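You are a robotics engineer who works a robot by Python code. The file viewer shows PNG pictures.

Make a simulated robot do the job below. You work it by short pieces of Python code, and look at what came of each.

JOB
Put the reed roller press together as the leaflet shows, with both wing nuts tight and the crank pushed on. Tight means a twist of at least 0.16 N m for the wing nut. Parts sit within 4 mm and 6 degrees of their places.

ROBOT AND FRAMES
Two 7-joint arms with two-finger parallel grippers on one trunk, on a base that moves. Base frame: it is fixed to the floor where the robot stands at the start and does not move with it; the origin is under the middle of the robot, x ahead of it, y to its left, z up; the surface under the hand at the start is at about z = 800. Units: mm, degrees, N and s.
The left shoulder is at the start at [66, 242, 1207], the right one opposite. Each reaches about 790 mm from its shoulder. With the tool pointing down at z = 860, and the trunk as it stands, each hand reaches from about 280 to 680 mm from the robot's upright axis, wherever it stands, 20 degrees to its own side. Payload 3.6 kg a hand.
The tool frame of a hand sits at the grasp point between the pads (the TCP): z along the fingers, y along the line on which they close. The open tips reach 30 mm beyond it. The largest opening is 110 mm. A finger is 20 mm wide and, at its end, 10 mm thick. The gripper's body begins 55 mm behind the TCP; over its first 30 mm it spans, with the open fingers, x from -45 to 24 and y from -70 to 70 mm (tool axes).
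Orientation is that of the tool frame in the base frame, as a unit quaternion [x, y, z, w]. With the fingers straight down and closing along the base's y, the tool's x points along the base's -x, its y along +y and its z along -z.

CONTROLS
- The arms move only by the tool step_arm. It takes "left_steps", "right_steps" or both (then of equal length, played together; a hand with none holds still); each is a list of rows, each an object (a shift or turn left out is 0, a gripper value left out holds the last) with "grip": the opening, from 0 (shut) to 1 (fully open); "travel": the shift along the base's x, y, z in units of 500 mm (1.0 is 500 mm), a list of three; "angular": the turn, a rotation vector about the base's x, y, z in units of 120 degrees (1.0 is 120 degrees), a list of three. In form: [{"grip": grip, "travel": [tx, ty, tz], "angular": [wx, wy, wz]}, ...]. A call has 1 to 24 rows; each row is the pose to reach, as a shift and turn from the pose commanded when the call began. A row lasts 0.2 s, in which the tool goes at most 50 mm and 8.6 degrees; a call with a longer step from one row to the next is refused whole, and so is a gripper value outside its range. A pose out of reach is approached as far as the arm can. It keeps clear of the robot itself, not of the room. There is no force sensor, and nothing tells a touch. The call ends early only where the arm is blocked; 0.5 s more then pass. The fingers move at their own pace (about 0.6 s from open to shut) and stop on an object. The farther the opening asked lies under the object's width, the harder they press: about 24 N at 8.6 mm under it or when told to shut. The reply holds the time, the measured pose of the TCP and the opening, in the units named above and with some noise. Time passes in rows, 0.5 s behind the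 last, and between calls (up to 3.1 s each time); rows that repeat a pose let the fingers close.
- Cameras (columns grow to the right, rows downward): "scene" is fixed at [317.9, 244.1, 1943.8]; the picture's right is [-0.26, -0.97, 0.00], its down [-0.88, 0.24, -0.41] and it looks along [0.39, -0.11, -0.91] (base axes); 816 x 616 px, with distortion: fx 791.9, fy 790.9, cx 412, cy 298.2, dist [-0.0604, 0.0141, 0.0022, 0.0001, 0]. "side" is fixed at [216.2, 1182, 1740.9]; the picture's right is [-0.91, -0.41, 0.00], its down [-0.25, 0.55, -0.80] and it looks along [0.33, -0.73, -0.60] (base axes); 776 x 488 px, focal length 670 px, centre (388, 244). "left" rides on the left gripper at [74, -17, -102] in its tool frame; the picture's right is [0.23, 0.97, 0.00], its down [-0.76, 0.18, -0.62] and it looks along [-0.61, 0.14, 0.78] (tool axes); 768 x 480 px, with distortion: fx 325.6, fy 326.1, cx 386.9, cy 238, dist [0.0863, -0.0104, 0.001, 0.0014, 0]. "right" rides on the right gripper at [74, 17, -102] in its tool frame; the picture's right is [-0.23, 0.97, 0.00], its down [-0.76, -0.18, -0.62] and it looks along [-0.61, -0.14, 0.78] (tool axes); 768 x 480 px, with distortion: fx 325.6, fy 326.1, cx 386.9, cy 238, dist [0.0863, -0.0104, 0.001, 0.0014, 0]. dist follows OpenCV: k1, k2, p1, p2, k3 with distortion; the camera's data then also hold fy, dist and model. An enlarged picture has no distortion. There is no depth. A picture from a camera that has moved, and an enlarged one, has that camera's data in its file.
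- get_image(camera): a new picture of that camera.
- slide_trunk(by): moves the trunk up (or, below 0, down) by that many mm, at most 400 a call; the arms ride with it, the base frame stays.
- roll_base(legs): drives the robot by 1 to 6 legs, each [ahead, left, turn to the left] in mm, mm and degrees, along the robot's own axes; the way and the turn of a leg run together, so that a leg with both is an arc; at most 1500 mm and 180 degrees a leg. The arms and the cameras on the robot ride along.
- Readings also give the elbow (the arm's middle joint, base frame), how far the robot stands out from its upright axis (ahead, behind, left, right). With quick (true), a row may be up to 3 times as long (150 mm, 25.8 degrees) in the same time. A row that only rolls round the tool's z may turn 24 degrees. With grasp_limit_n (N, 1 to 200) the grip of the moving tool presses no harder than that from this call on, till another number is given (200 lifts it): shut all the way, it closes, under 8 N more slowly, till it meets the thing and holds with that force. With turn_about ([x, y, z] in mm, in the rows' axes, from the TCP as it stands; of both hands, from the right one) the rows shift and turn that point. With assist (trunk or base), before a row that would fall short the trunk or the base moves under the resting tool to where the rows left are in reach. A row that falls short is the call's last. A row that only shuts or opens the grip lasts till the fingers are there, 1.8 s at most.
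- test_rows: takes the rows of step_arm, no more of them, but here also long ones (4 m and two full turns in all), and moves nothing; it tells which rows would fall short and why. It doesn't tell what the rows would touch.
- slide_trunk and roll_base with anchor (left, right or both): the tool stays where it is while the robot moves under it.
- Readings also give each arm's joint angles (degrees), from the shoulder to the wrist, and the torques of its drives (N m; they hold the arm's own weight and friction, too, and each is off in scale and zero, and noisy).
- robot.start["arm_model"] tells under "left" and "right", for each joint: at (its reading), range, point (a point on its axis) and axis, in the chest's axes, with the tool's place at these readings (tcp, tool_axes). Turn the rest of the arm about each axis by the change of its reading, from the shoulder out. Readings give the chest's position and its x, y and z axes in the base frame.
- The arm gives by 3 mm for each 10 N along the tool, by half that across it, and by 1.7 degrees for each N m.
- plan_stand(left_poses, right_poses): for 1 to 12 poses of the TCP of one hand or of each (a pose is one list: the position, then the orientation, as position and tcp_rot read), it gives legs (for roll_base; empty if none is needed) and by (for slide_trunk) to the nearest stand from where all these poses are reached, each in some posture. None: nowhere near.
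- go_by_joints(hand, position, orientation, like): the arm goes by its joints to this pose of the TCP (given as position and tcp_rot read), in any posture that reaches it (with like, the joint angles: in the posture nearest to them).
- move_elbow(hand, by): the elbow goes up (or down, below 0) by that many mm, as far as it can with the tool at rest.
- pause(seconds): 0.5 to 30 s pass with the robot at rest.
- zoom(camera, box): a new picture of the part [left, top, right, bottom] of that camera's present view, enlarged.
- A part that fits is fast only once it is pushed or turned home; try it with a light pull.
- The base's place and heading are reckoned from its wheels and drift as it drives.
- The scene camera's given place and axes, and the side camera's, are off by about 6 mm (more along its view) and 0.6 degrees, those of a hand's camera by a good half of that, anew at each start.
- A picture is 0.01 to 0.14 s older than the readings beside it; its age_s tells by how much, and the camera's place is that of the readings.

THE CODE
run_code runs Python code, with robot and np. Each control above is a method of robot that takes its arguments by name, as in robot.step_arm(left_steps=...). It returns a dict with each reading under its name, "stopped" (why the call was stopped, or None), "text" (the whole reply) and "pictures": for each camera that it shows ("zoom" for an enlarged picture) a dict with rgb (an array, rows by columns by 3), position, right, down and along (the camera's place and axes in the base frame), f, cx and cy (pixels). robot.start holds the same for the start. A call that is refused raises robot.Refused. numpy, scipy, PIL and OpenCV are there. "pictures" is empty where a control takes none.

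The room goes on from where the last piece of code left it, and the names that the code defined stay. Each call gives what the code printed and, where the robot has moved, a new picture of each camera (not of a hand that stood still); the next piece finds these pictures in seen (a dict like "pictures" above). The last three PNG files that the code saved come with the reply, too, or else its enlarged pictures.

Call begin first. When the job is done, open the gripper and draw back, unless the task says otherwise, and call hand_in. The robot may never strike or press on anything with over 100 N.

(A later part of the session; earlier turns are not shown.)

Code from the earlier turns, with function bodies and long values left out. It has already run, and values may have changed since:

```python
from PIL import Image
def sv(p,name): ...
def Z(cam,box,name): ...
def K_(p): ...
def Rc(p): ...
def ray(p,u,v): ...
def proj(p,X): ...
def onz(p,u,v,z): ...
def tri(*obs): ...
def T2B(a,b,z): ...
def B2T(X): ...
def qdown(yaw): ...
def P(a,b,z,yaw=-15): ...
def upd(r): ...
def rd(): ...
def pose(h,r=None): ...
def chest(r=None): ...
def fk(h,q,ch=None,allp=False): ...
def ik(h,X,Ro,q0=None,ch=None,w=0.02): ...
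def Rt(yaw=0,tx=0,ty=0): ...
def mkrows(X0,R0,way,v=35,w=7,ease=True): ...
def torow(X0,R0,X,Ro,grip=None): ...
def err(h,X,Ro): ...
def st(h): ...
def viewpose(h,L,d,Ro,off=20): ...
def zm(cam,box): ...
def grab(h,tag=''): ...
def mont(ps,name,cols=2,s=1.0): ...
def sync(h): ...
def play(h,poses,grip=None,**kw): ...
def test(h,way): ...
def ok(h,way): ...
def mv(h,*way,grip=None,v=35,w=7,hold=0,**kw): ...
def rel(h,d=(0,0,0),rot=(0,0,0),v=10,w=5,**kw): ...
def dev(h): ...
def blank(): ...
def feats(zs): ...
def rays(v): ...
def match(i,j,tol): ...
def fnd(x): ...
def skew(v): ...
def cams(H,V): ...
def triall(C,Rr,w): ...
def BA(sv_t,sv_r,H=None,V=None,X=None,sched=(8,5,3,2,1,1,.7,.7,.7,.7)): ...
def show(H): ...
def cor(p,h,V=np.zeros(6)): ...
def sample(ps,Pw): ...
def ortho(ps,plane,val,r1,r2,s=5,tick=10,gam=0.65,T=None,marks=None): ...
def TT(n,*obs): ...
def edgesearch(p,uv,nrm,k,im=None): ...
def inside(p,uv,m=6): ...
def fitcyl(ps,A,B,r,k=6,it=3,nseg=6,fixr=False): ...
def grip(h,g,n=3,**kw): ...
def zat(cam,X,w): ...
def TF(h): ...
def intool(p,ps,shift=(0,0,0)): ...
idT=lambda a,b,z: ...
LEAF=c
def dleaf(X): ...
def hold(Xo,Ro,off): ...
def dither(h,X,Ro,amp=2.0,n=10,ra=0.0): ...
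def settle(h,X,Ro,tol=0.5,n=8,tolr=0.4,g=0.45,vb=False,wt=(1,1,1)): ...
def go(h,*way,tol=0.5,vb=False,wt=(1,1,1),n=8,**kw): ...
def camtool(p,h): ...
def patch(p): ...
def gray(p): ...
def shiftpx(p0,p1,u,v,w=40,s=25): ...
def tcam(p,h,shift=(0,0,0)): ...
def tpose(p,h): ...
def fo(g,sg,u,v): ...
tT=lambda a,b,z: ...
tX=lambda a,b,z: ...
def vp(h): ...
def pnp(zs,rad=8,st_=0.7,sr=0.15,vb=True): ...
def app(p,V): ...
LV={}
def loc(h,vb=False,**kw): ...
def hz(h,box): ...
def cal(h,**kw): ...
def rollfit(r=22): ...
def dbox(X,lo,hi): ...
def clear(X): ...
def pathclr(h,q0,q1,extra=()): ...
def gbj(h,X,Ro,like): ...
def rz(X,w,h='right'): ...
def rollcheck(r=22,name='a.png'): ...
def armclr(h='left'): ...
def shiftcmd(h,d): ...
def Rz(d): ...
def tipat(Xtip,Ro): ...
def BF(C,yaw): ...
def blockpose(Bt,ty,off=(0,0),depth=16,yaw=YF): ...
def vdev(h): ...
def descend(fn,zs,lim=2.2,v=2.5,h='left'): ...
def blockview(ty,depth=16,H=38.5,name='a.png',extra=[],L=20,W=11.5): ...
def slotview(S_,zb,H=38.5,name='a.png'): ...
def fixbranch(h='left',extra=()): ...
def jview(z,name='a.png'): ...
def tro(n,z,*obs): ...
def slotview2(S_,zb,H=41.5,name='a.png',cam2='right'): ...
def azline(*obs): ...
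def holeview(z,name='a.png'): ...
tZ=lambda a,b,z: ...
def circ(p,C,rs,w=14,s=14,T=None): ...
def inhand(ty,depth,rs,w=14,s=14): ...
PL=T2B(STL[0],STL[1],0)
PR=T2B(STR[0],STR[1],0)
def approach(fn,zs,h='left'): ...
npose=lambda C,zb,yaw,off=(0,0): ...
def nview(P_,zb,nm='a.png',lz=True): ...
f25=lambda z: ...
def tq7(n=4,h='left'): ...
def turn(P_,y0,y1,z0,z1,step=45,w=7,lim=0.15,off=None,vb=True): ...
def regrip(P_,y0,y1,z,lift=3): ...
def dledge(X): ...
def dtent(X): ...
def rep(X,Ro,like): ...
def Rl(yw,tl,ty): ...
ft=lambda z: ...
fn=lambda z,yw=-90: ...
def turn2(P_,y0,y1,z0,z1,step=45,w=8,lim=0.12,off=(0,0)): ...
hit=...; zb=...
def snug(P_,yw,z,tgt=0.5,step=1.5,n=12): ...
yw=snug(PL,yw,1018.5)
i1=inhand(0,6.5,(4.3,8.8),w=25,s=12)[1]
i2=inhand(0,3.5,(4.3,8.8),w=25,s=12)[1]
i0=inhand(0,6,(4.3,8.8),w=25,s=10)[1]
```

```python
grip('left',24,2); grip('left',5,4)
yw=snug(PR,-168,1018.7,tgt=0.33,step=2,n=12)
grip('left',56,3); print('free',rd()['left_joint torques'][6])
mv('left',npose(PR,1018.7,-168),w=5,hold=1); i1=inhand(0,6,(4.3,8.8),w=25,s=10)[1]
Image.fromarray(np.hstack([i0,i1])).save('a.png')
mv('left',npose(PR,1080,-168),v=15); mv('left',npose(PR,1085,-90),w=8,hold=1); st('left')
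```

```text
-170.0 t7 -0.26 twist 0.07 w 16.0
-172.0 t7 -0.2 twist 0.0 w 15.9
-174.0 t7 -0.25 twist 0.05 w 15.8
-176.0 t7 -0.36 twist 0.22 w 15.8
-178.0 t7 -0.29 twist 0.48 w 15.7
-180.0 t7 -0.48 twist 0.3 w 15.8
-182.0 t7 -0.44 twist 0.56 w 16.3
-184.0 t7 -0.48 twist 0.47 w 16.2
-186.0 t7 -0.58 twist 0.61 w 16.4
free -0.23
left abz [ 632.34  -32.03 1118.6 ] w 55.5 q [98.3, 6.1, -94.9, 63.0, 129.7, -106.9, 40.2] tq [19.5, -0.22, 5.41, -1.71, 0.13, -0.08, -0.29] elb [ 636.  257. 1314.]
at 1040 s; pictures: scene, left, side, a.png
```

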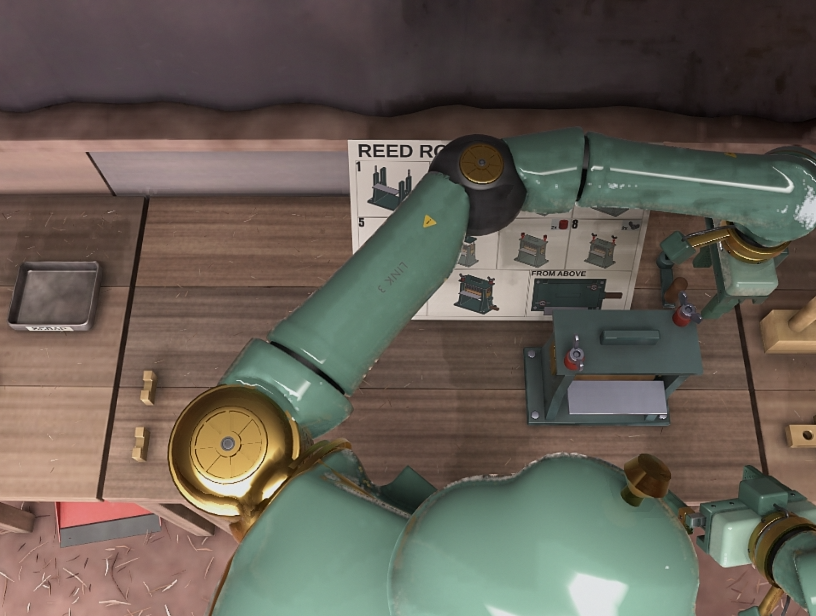

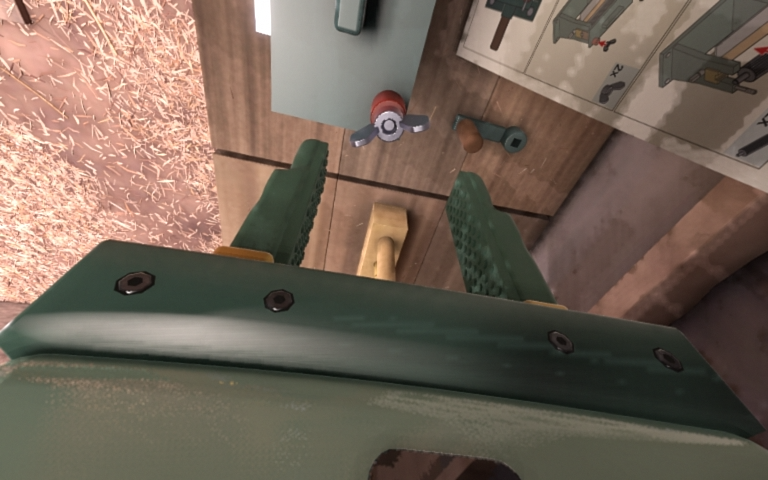

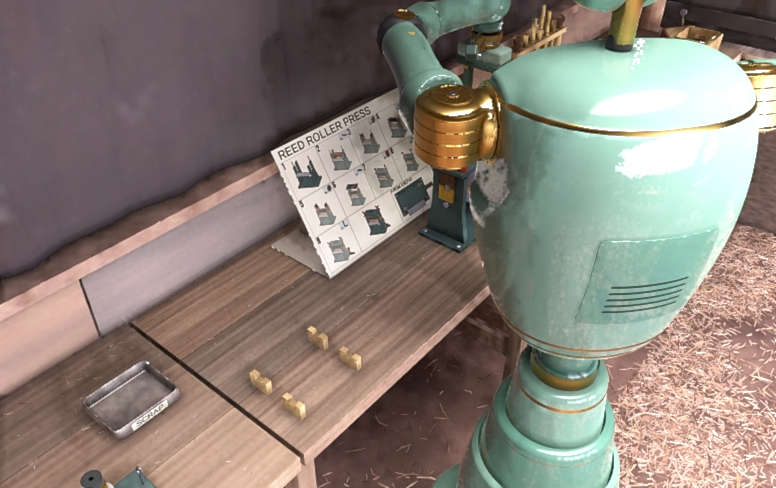

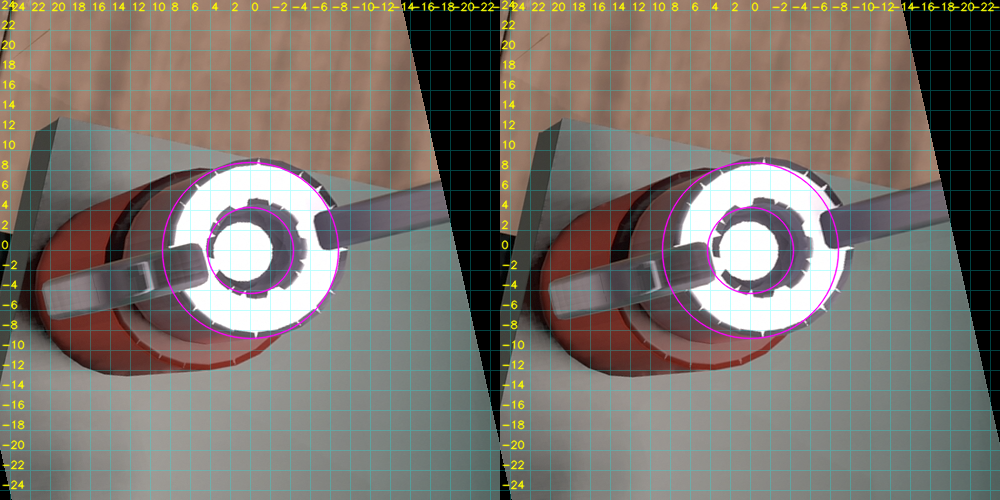

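```python
CK=T2B(785,-90,820); SH=T2B(602.6,-58,899.7)
loc('left',vb=True); CP=[rz(CK,150,'left')]; FULL=[app(cor(robot.get_image(camera='left')['pictures']['left'],'left'),LV['left'])]
for W in [(T2B(700,-50,1085),Rt(-180,0,0)),(T2B(680,-60,1085),Rt(-180,0,10)),(T2B(660,-70,1085),Rt(-260,0,10))]:
    print(test('left',[W])[:200])
mv('left',(T2B(680,-50,1095),Rt(-130,0,10)),v=20,w=8,hold=1); loc('left',vb=True); CP.append(rz(CK,150,'left'))
FULL.append(app(cor(robot.get_image(camera='left')['pictures']['left'],'left'),LV['left']))
CP.append(zat('scene',CK,136)); 
mont(CP,'a.png')
```

```text
loc left 208 [-0.79 -0.44  0.45] [ 0.07 -0.06 -0.03]
every row is in reach
every row is in reach
every row is in reach
loc left 111 [ 0.08 -0.23 -0.29] [ 0.03 -0.07 -0.08]
at 1042 s; pictures: scene, left, side, a.png
```

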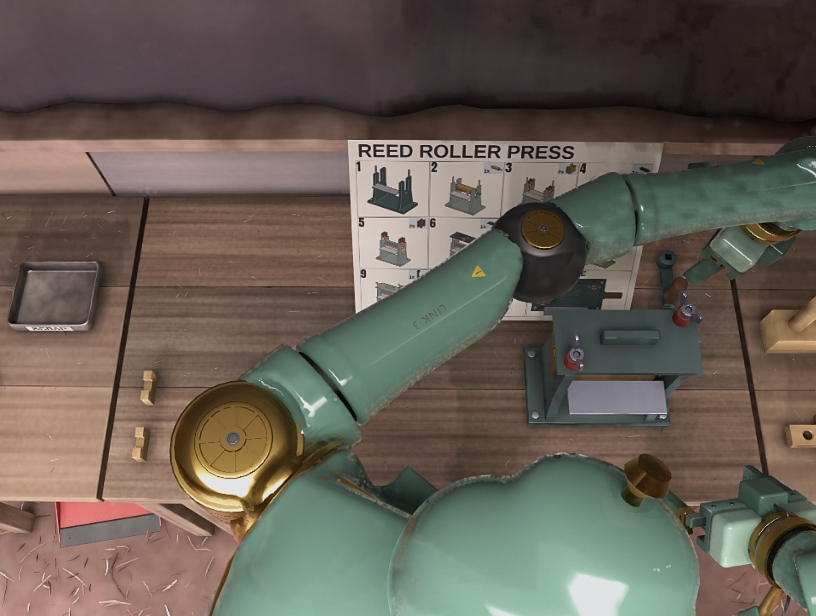

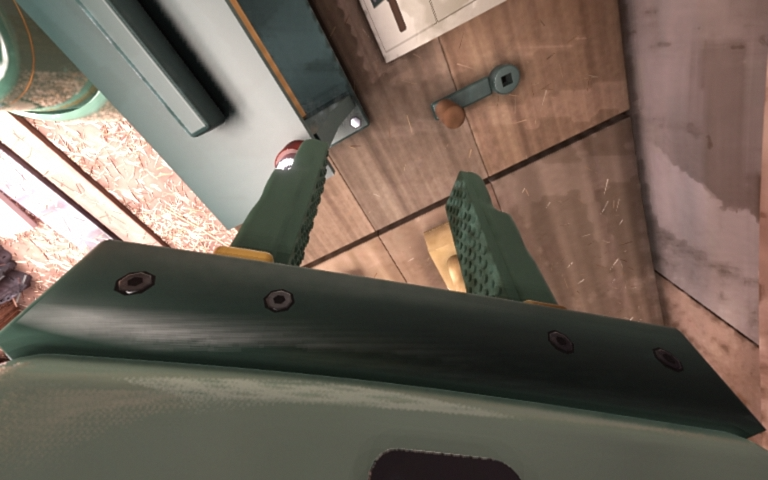

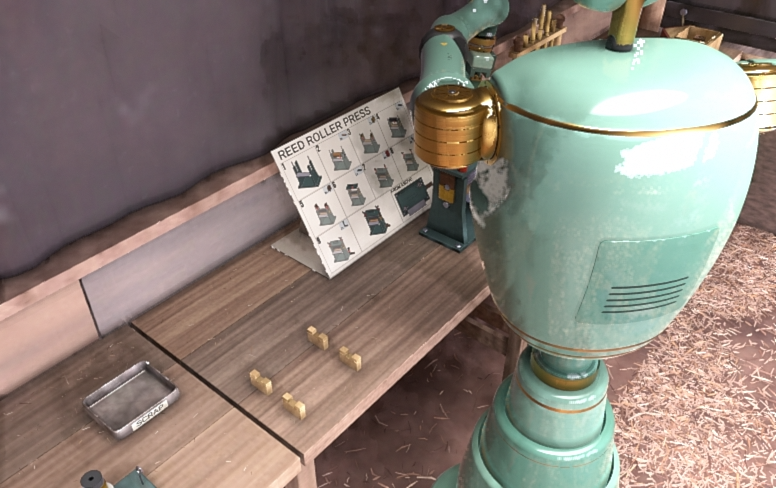

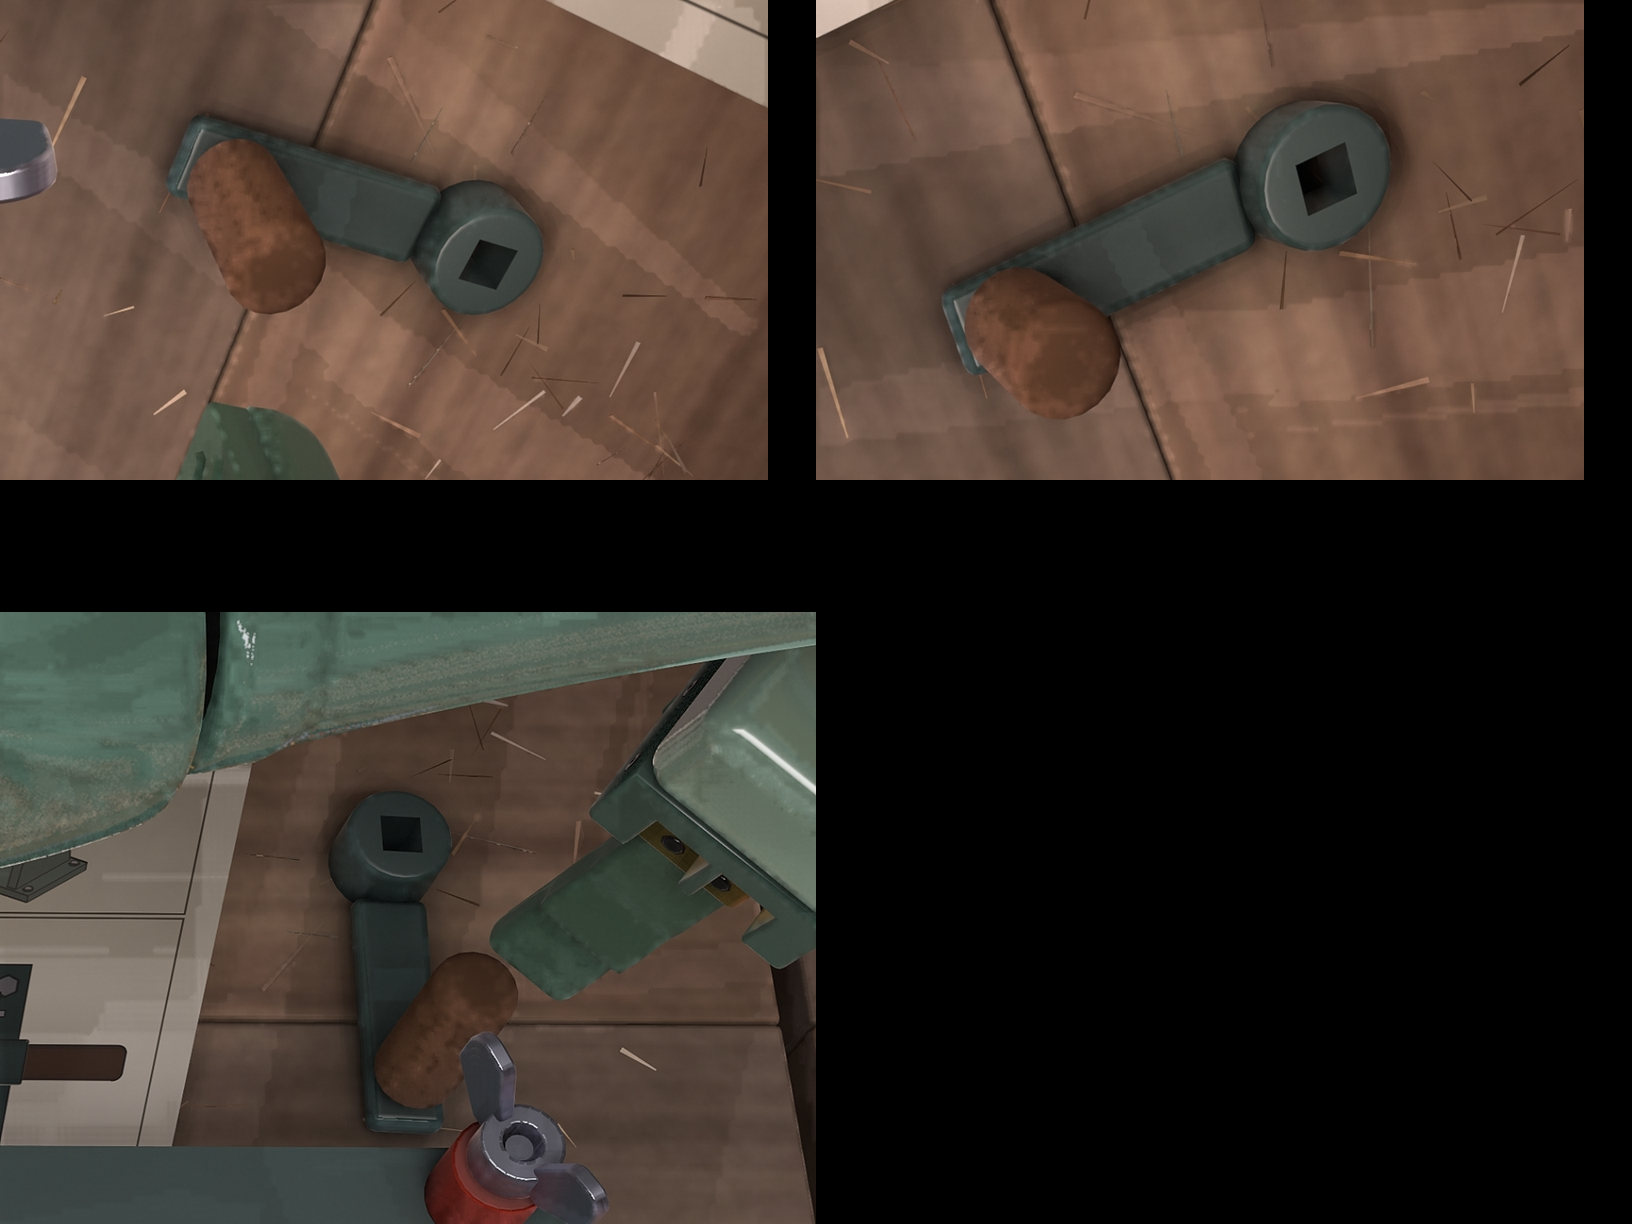

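```python
A_,B_,C_=CP
TT('h a-b+',(A_,481,239),(B_,480,164),(C_,382,239))
TT('h a+b+',(A_,517,250),(B_,529,142),(C_,381,204))
TT('h a+b-',(A_,497,290),(B_,541,193),(C_,420,205))
TT('h a-b-',(A_,459,278),(B_,491,215),(C_,422,240))
TT('handle top',(A_,281,270),(B_,254,365),(C_,476,380))
ims=[ortho(p,'z',z,(-125,-55),(715,835),6,10,gam=.6) for p,z in ((B_,820),(B_,810),(B_,800),(A_,810))]
Image.fromarray(np.hstack(ims)).save('a.png')
# leaflet close-ups, rectified on the sheet
def leafview(p,b0,b1,z0,z1,s=6):
    T=lambda a,b,z: T2B(LEAF[0]+LEAF[1]*(z/1.156+800-800)+LEAF[2]*b+a,b,z/1.156+800)
    return ortho(p,'a',0,(b0,b1),(z0,z1),s,1000,gam=.9,T=T)
L1=rz(T2B(730,40,845),190,'left')
Image.fromarray(leafview(L1,-20,130,0,100,8)).save('b.png')
```

```text
h a-b+ [806.33 -85.35 819.22] [0.2, 0.0, 0.2]
h a+b+ [816.47 -86.14 819.48] [0.2, 0.1, 0.2]
h a+b- [815.33 -96.07 821.3 ] [0.1, 0.0, 0.1]
h a-b- [804.74 -95.19 821.33] [0.0, 0.0, 0.1]
handle top [744.54 -88.36 863.12] [1.0, 0.6, 0.6]
at 1042 s; pictures: a.png, b.png
```

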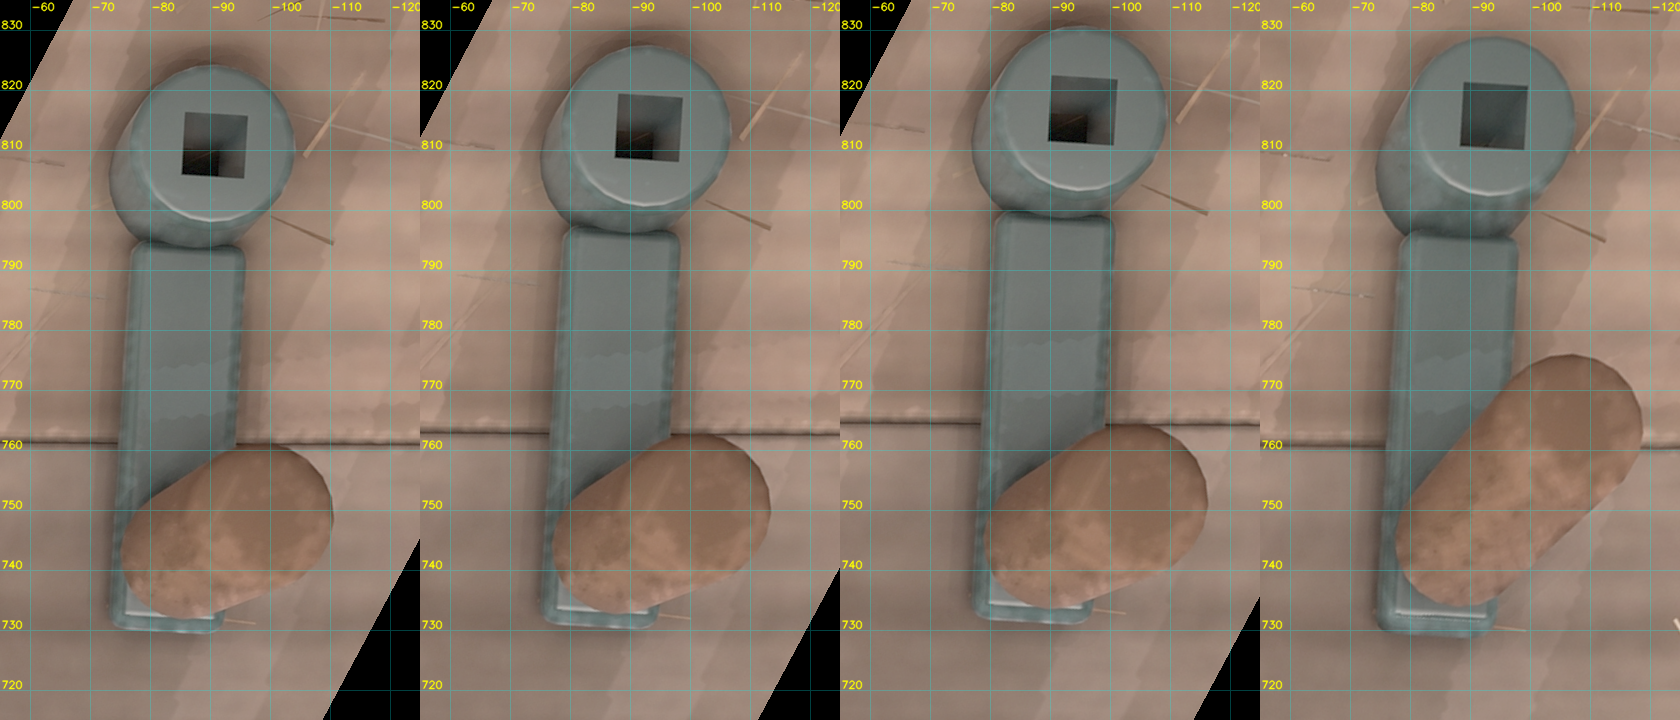

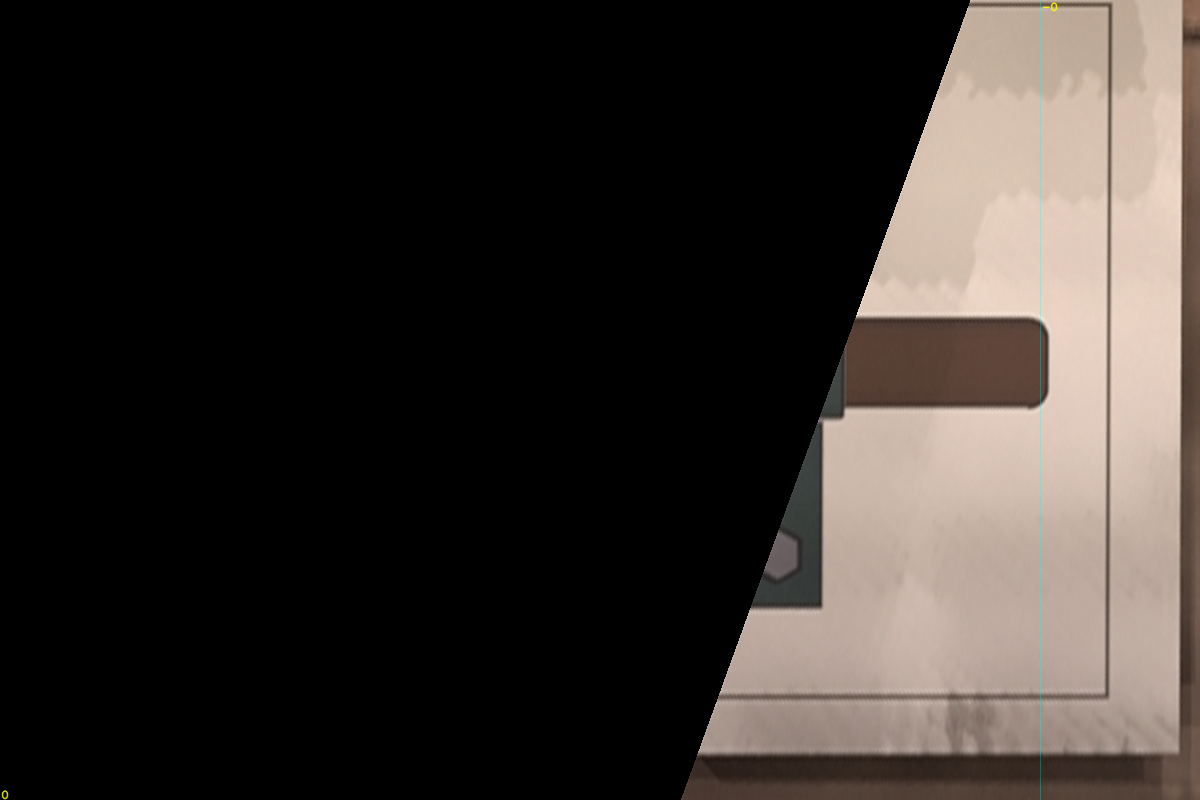

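```python
mv('left',(T2B(625,-70,1090),Rt(-200,0,0)),v=20,w=8); mv('left',(T2B(610,-75,1090),Rt(-265,0,0)),v=20,w=8,hold=1); loc('left',vb=True)
SP=[rz(SH,128,'left')]; FULL.append(app(cor(robot.get_image(camera='left')['pictures']['left'],'left'),LV['left']))
mv('left',(T2B(610,-60,1100),Rt(-170,0,0)),(T2B(610,-50,1110),Rt(-80,0,0)),w=8,hold=1); loc('left',vb=True); FULL.append(app(cor(robot.get_image(camera='left')['pictures']['left'],'left'),LV['left']))
mv('left',(T2B(600,220,1120),Rt(-60,0,0)),(T2B(640,430,1090),Rt(-45,0,0)),(T2B(600,560,1050),Rt(-30,0,0)),v=45,hold=1); st('left')
loc('right',vb=True); SP.append(rz(SH,128,'right')); FULL.append(app(cor(robot.get_image(camera='right')['pictures']['right'],'right'),LV['right']))
mont(SP,'a.png'); mont([zm('scene',[355,262,435,322]),zm('scene',[440,262,520,322]),zm('scene',[528,250,638,330])],'b.png')
print(rd()['text']); print(list(rd().keys()))
```

```text
loc left 175 [-0.44 -0.16  0.37] [ 0.01 -0.02 -0.09]
Traceback (most recent call last):
  File "code138", line 3, in <module>
    mv('left',(T2B(610,-60,1100),Rt(-170,0,0)),(T2B(610,-50,1110),Rt(-80,0,0)),w=8,hold=1); loc('left',vb=True); FULL.append(app(cor(robot.get_image(camera='left')['pictures']['left'],'left'),LV['left']))
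    ~~^^^^^^^^^^^^^^^^^^^^^^^^^^^^^^^^^^^^^^^^^^^^^^^^^^^^^^^^^^^^^^^^^^^^^^^^^^^^^^^^^^^^
  File "code14", line 20, in mv
    if not t.startswith('every row'): raise RuntimeError('not moved: '+t)
                                      ^^^^^^^^^^^^^^^^^^^^^^^^^^^^^^^^^^^
RuntimeError: not moved: left hand would fall short: row 10 (row 10: joint 6, 7 at its end (1 is at the shoulder); short by 1.0 mm and 112.0 degrees; another posture of the arm reaches the last pose; with assist the robot looks for a place from which the rows are in reach)
at 1047 s; pictures: scene, left, side, 2269_zoom.png, 2270_zoom.png, 2272_zoom.png
```

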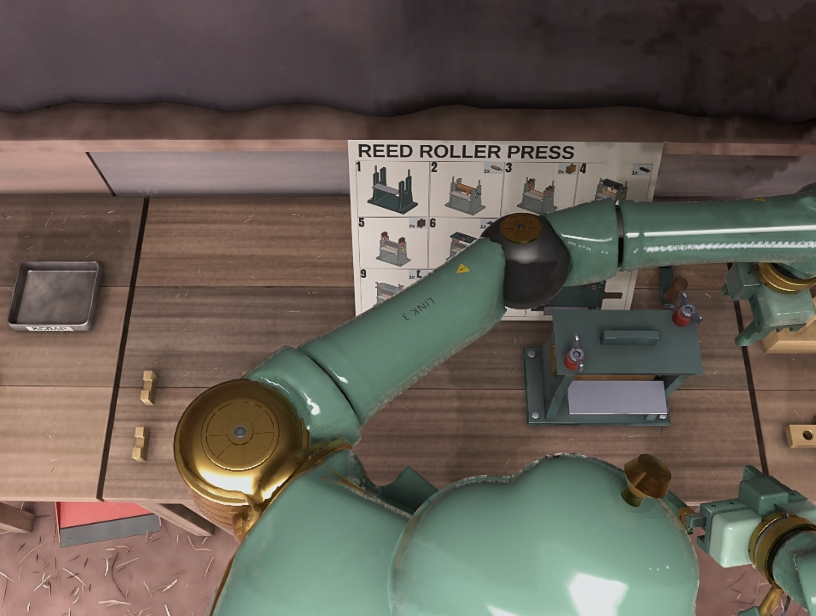

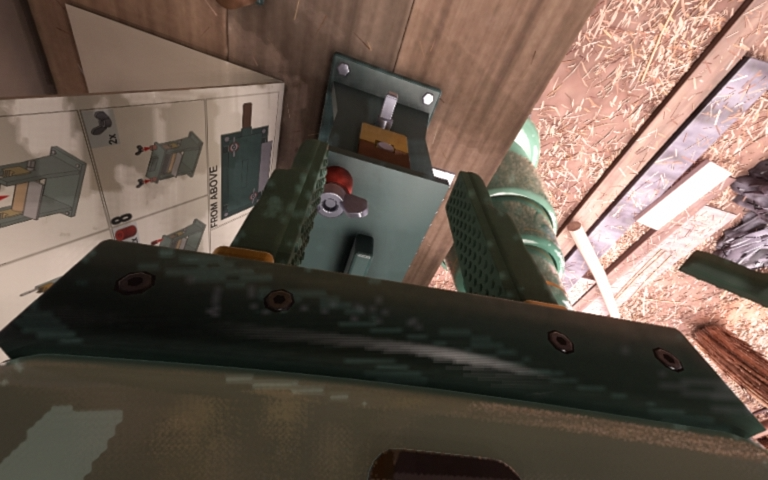

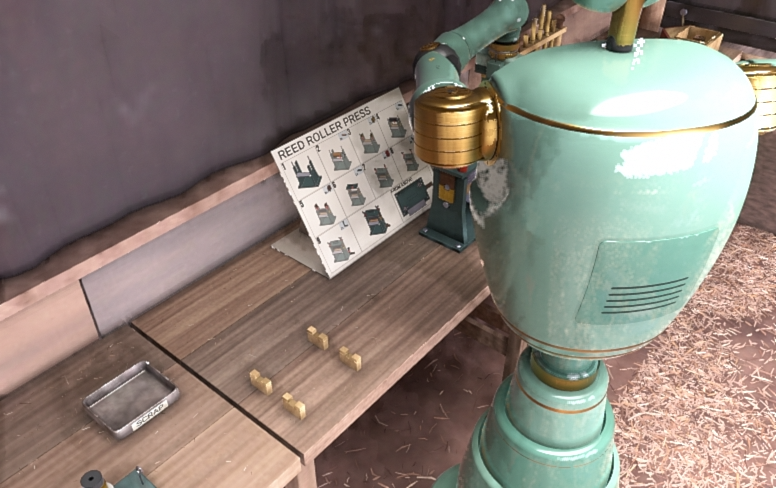

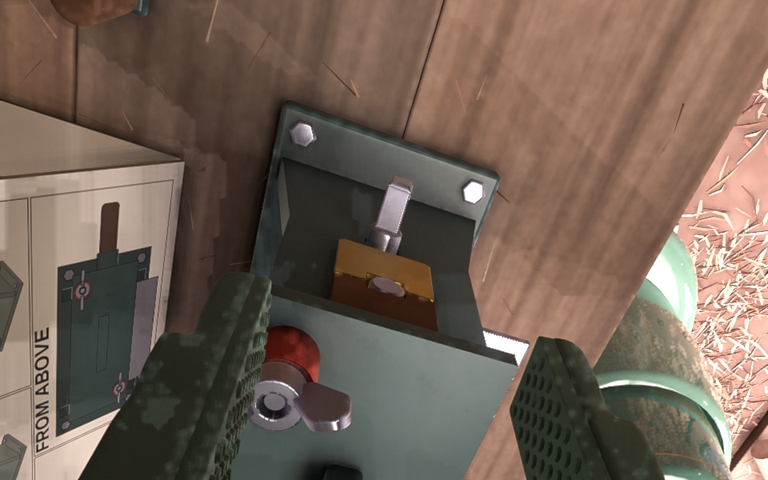

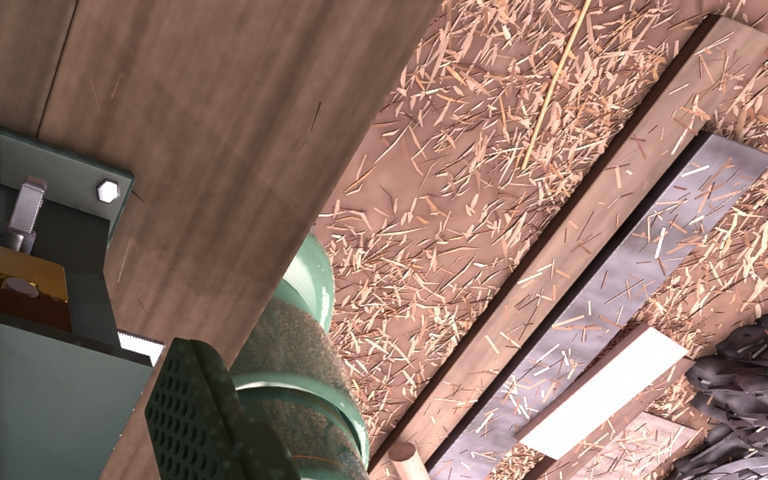

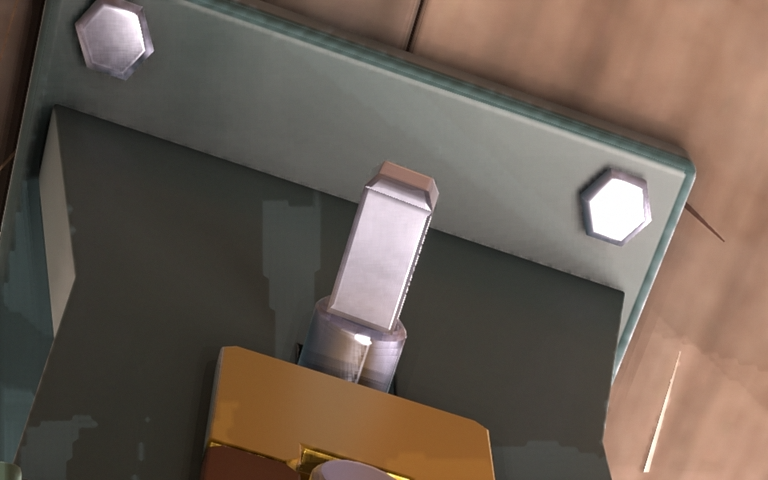

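```python
print([ (j['range']) for j in robot.start['arm_model']['right']['joints']] if 'joints' in robot.start['arm_model']['right'] else robot.start['arm_model']['right'])
print(seen['right'].keys() if 'right' in seen else seen['scene'].keys())
mont(FULL[-3:],'a.png')
```

```text
{'at': [130.3, 15.86, -97.81, 96.54, -92.6, 107.34, -136.2], 'range': [[-66.0, 170.0], [-23.0, 147.0], [-147.0, 147.0], [2.0, 144.0], [-164.0, 164.0], [-164.0, 164.0], [-172.0, 172.0]], 'point': [[19.3, -173.9, 0.2], [19.3, -241.9, 0.2], [88.0, -267.5, 58.4], [256.7, -299.4, 196.5], [298.2, -214.0, 214.8], [339.1, -22.5, 214.9], [346.1, -22.5, 160.3]], 'axis': [[0.0, -1.0, -0.0001], [0.6473, 0.0001, -0.7623], [0.7333, -0.2734, 0.6226], [-0.6129, 0.1306, 0.7793], [0.2088, 0.9779, 0.0004], [-0.5307, 0.625, -0.5725], [0.1279, 0.0003, -0.9918]], 'slides': [False, False, False, False, False, False, False], 'tcp': [363.4, -22.4, 26.4], 'tool_axes': [[-0.9918, -0.0003, -0.1279], [-0.0003, 1.0, 0.0003], [0.1279, 0.0003, -0.9918]]}
dict_keys(['position', 'right', 'down', 'along', 'f', 'cx', 'cy', 'fy', 'dist', 'model', 'age_s', 'rgb'])
at 1047 s; pictures: a.png
```

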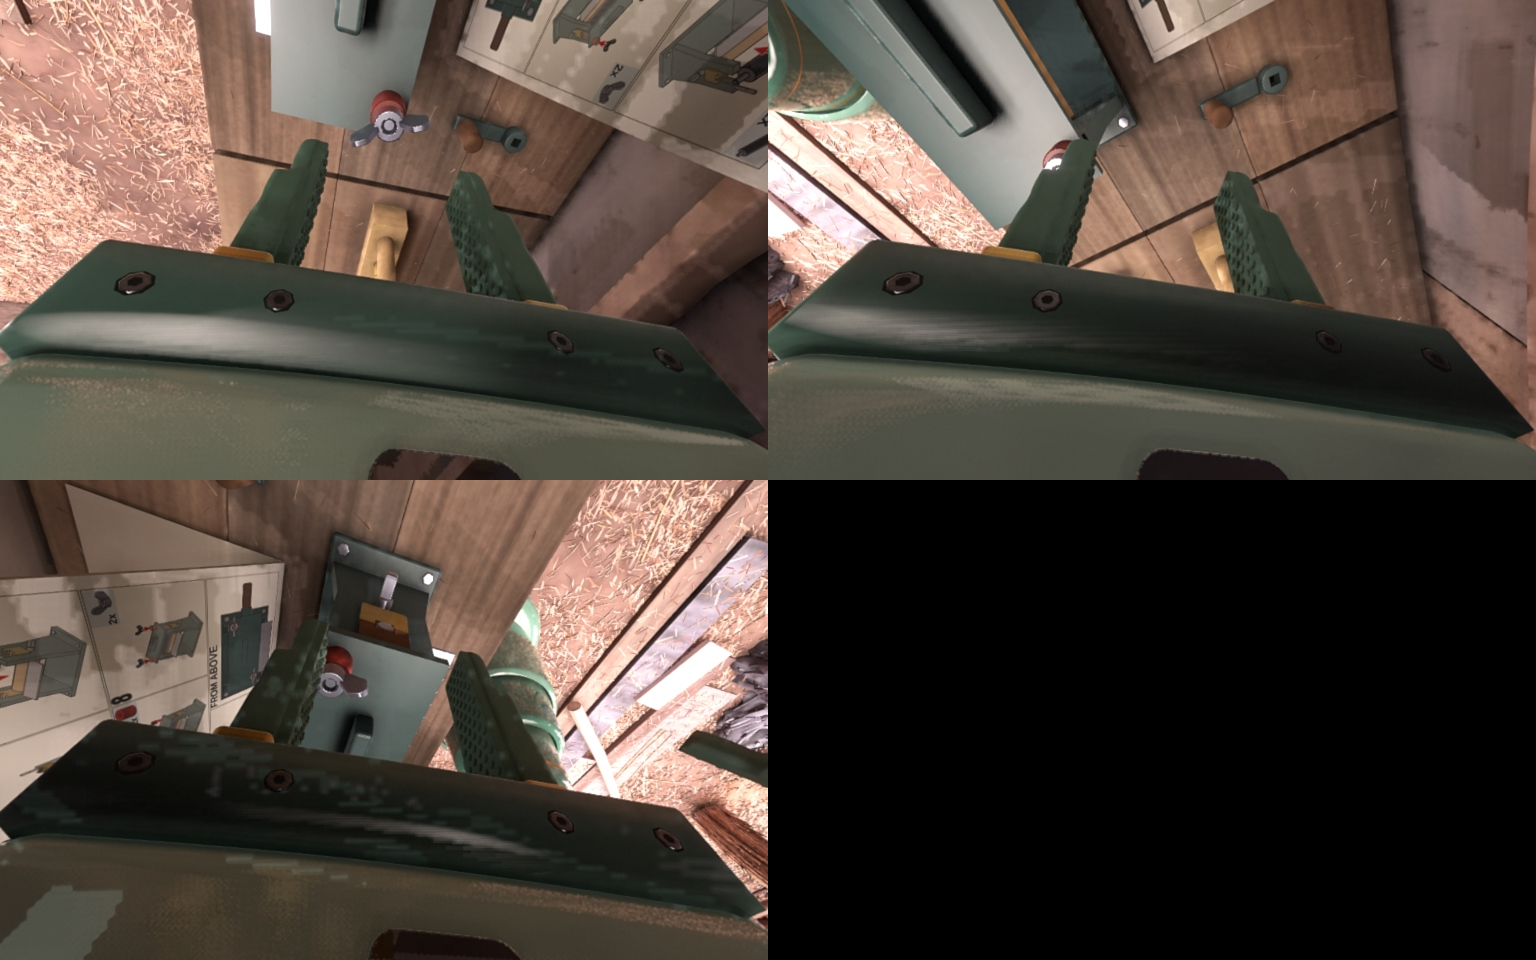

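```python
mv('left',(T2B(610,-60,1100),Rt(-170,0,0)),w=8); mv('left',(T2B(610,-50,1110),Rt(-80,0,0)),w=8,hold=1)
mv('left',(T2B(600,220,1120),Rt(-60,0,0)),(T2B(640,430,1090),Rt(-45,0,0)),(T2B(600,560,1050),Rt(-30,0,0)),v=45,hold=1); st('left')
loc('right',vb=True); SP.append(rz(SH,128,'right')); FULL.append(app(cor(robot.get_image(camera='right')['pictures']['right'],'right'),LV['right']))
i1=ortho(SP[0],'z',904.7,(-80,-30),(585,620),14,2,gam=.8); i2=ortho(SP[1],'a',597.6,(-80,-30),(882,917),14,2,gam=.8)
Image.fromarray(np.hstack([i1,i2])).save('a.png'); mont([zm('scene',[345,240,481,342]),zm('scene',[500,240,636,342])],'b.png'); sv(FULL[-1],'c.png')
print(rd()['text']); print(list(rd().keys()))
```

```text
Traceback (most recent call last):
  File "code140", line 2, in <module>
    mv('left',(T2B(600,220,1120),Rt(-60,0,0)),(T2B(640,430,1090),Rt(-45,0,0)),(T2B(600,560,1050),Rt(-30,0,0)),v=45,hold=1); st('left')
    ~~^^^^^^^^^^^^^^^^^^^^^^^^^^^^^^^^^^^^^^^^^^^^^^^^^^^^^^^^^^^^^^^^^^^^^^^^^^^^^^^^^^^^^^^^^^^^^^^^^^^^^^^^^^^^^^^^^^^^
  File "code14", line 20, in mv
    if not t.startswith('every row'): raise RuntimeError('not moved: '+t)
                                      ^^^^^^^^^^^^^^^^^^^^^^^^^^^^^^^^^^^
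RuntimeError: not moved: left hand would fall short: row 10, 11, 12 (row 10: joint 4 at its end (1 is at the shoulder); short by 12.0 mm and 1.0 degrees; another posture of the arm reaches the last pose; with assist the robot looks for a place from which the rows are in reach)
at 1053 s; pictures: scene, left, side
```

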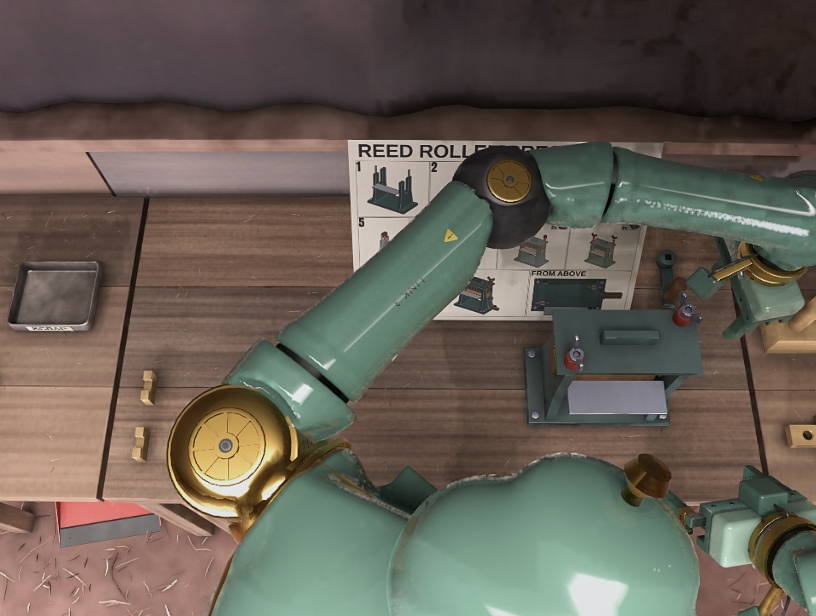

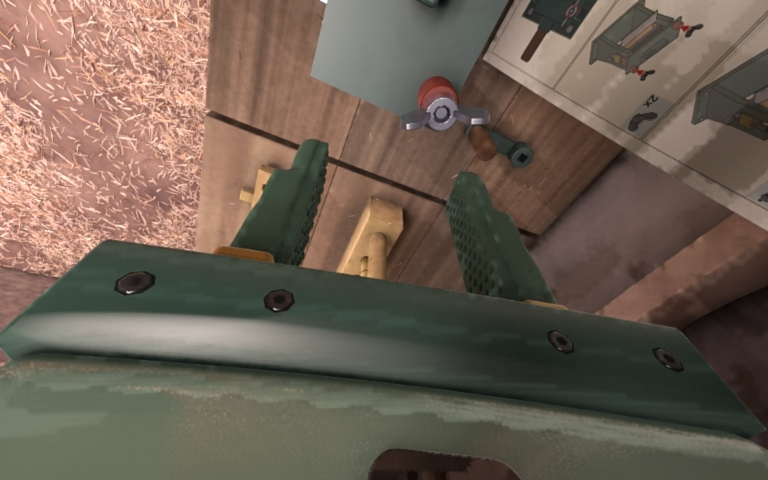

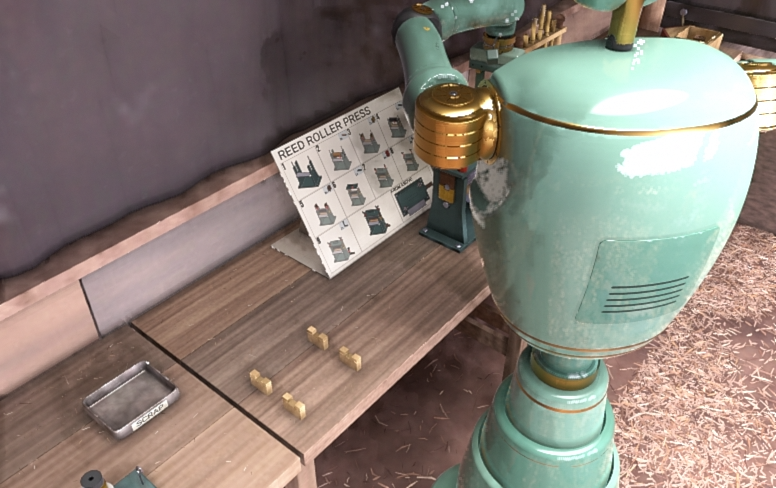

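```python
mv('left',(T2B(630,220,1125),Rt(-60,0,0)),(T2B(700,400,1110),Rt(-45,0,0)),v=45,hold=1); st('left')
loc('right',vb=True); SP.append(rz(SH,128,'right')); FULL.append(app(cor(robot.get_image(camera='right')['pictures']['right'],'right'),LV['right']))
i1=ortho(SP[0],'z',904.7,(-80,-30),(585,620),14,2,gam=.8); i2=ortho(SP[1],'a',597.6,(-80,-30),(882,917),14,2,gam=.8)
Image.fromarray(np.hstack([i1,i2])).save('a.png'); mont([zm('scene',[345,240,481,342]),zm('scene',[500,240,636,342])],'b.png'); sv(FULL[-1],'c.png')
print(rd()['text']); print(list(rd().keys()))
```

```text
left abz [ 700.73  401.23 1111.4 ] w 55.5 q [121.4, 90.4, -115.7, 128.1, 127.4, -111.5, 68.5] tq [6.45, -5.75, 5.39, -1.39, 0.13, 0.09, -0.23] elb [ 612.  678. 1294.]
loc right 223 [ 0.2  -1.54 -0.33] [-0.05 -0.01  0.  ]
t: 1056.7
left_position: [780.7, 206.2, 1111.4]
left_tcp_rot: [0.5, 0.866, -0.001, -0.001]
left_gripper_width: 55.5
left_joint angles: [121.4, 90.4, -115.7, 128.1, 127.4, -111.5, 68.5]
left_joint torques: [6.45, -5.75, 5.39, -1.39, 0.13, 0.09, -0.23]
left_elbow: [766.2, 496.4, 1293.5]
right_position: [380.5, -115.3, 1073.6]
right_tcp_rot: [0.082, 0.938, 0.06, 0.332]
right_gripper_width: 110.1
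right_joint angles: [73.4, 59.7, -85.8, 141.8, -141.1, 62.8, -154.0]
right_joint torques: [12.08, 1.54, 4.86, 3.25, -0.51, -0.63, -0.06]
right_elbow: [-9.2, -230.9, 1232.0]
left joints allow a turn about the tool's z of: [240.0, -100.0]
trunk travel left (down, up): [-409.0, 354.0]
robot x, y, heading: [269.5, 228.8, -54.5]
stands out: [409.0, 295.0, 619.0, 559.0]
chest position: [284.6, 212.5, 1294.8]
chest axes: [[0.5793, -0.8123, -0.0682], [0.8142, 0.5806, 0.0], [0.0396, -0.0555, 0.9977]]
['stopped', 'text', 't', 'left_position', 'left_tcp_rot', 'left_gripper_width', 'left_joint angles', 'left_joint torques', 'left_elbow', 'right_position', 'right_tcp_rot', 'right_gripper_width', 'right_joint angles', 'right_joint torques', 'right_elbow', "left joints allow a turn about the tool's z of", 'trunk travel left (down, up)', 'robot x, y, heading', 'stands out', 'chest position', 'chest axes', 'pictures']
at 1057 s; pictures: scene, left, side, a.png, b.png, c.png
```

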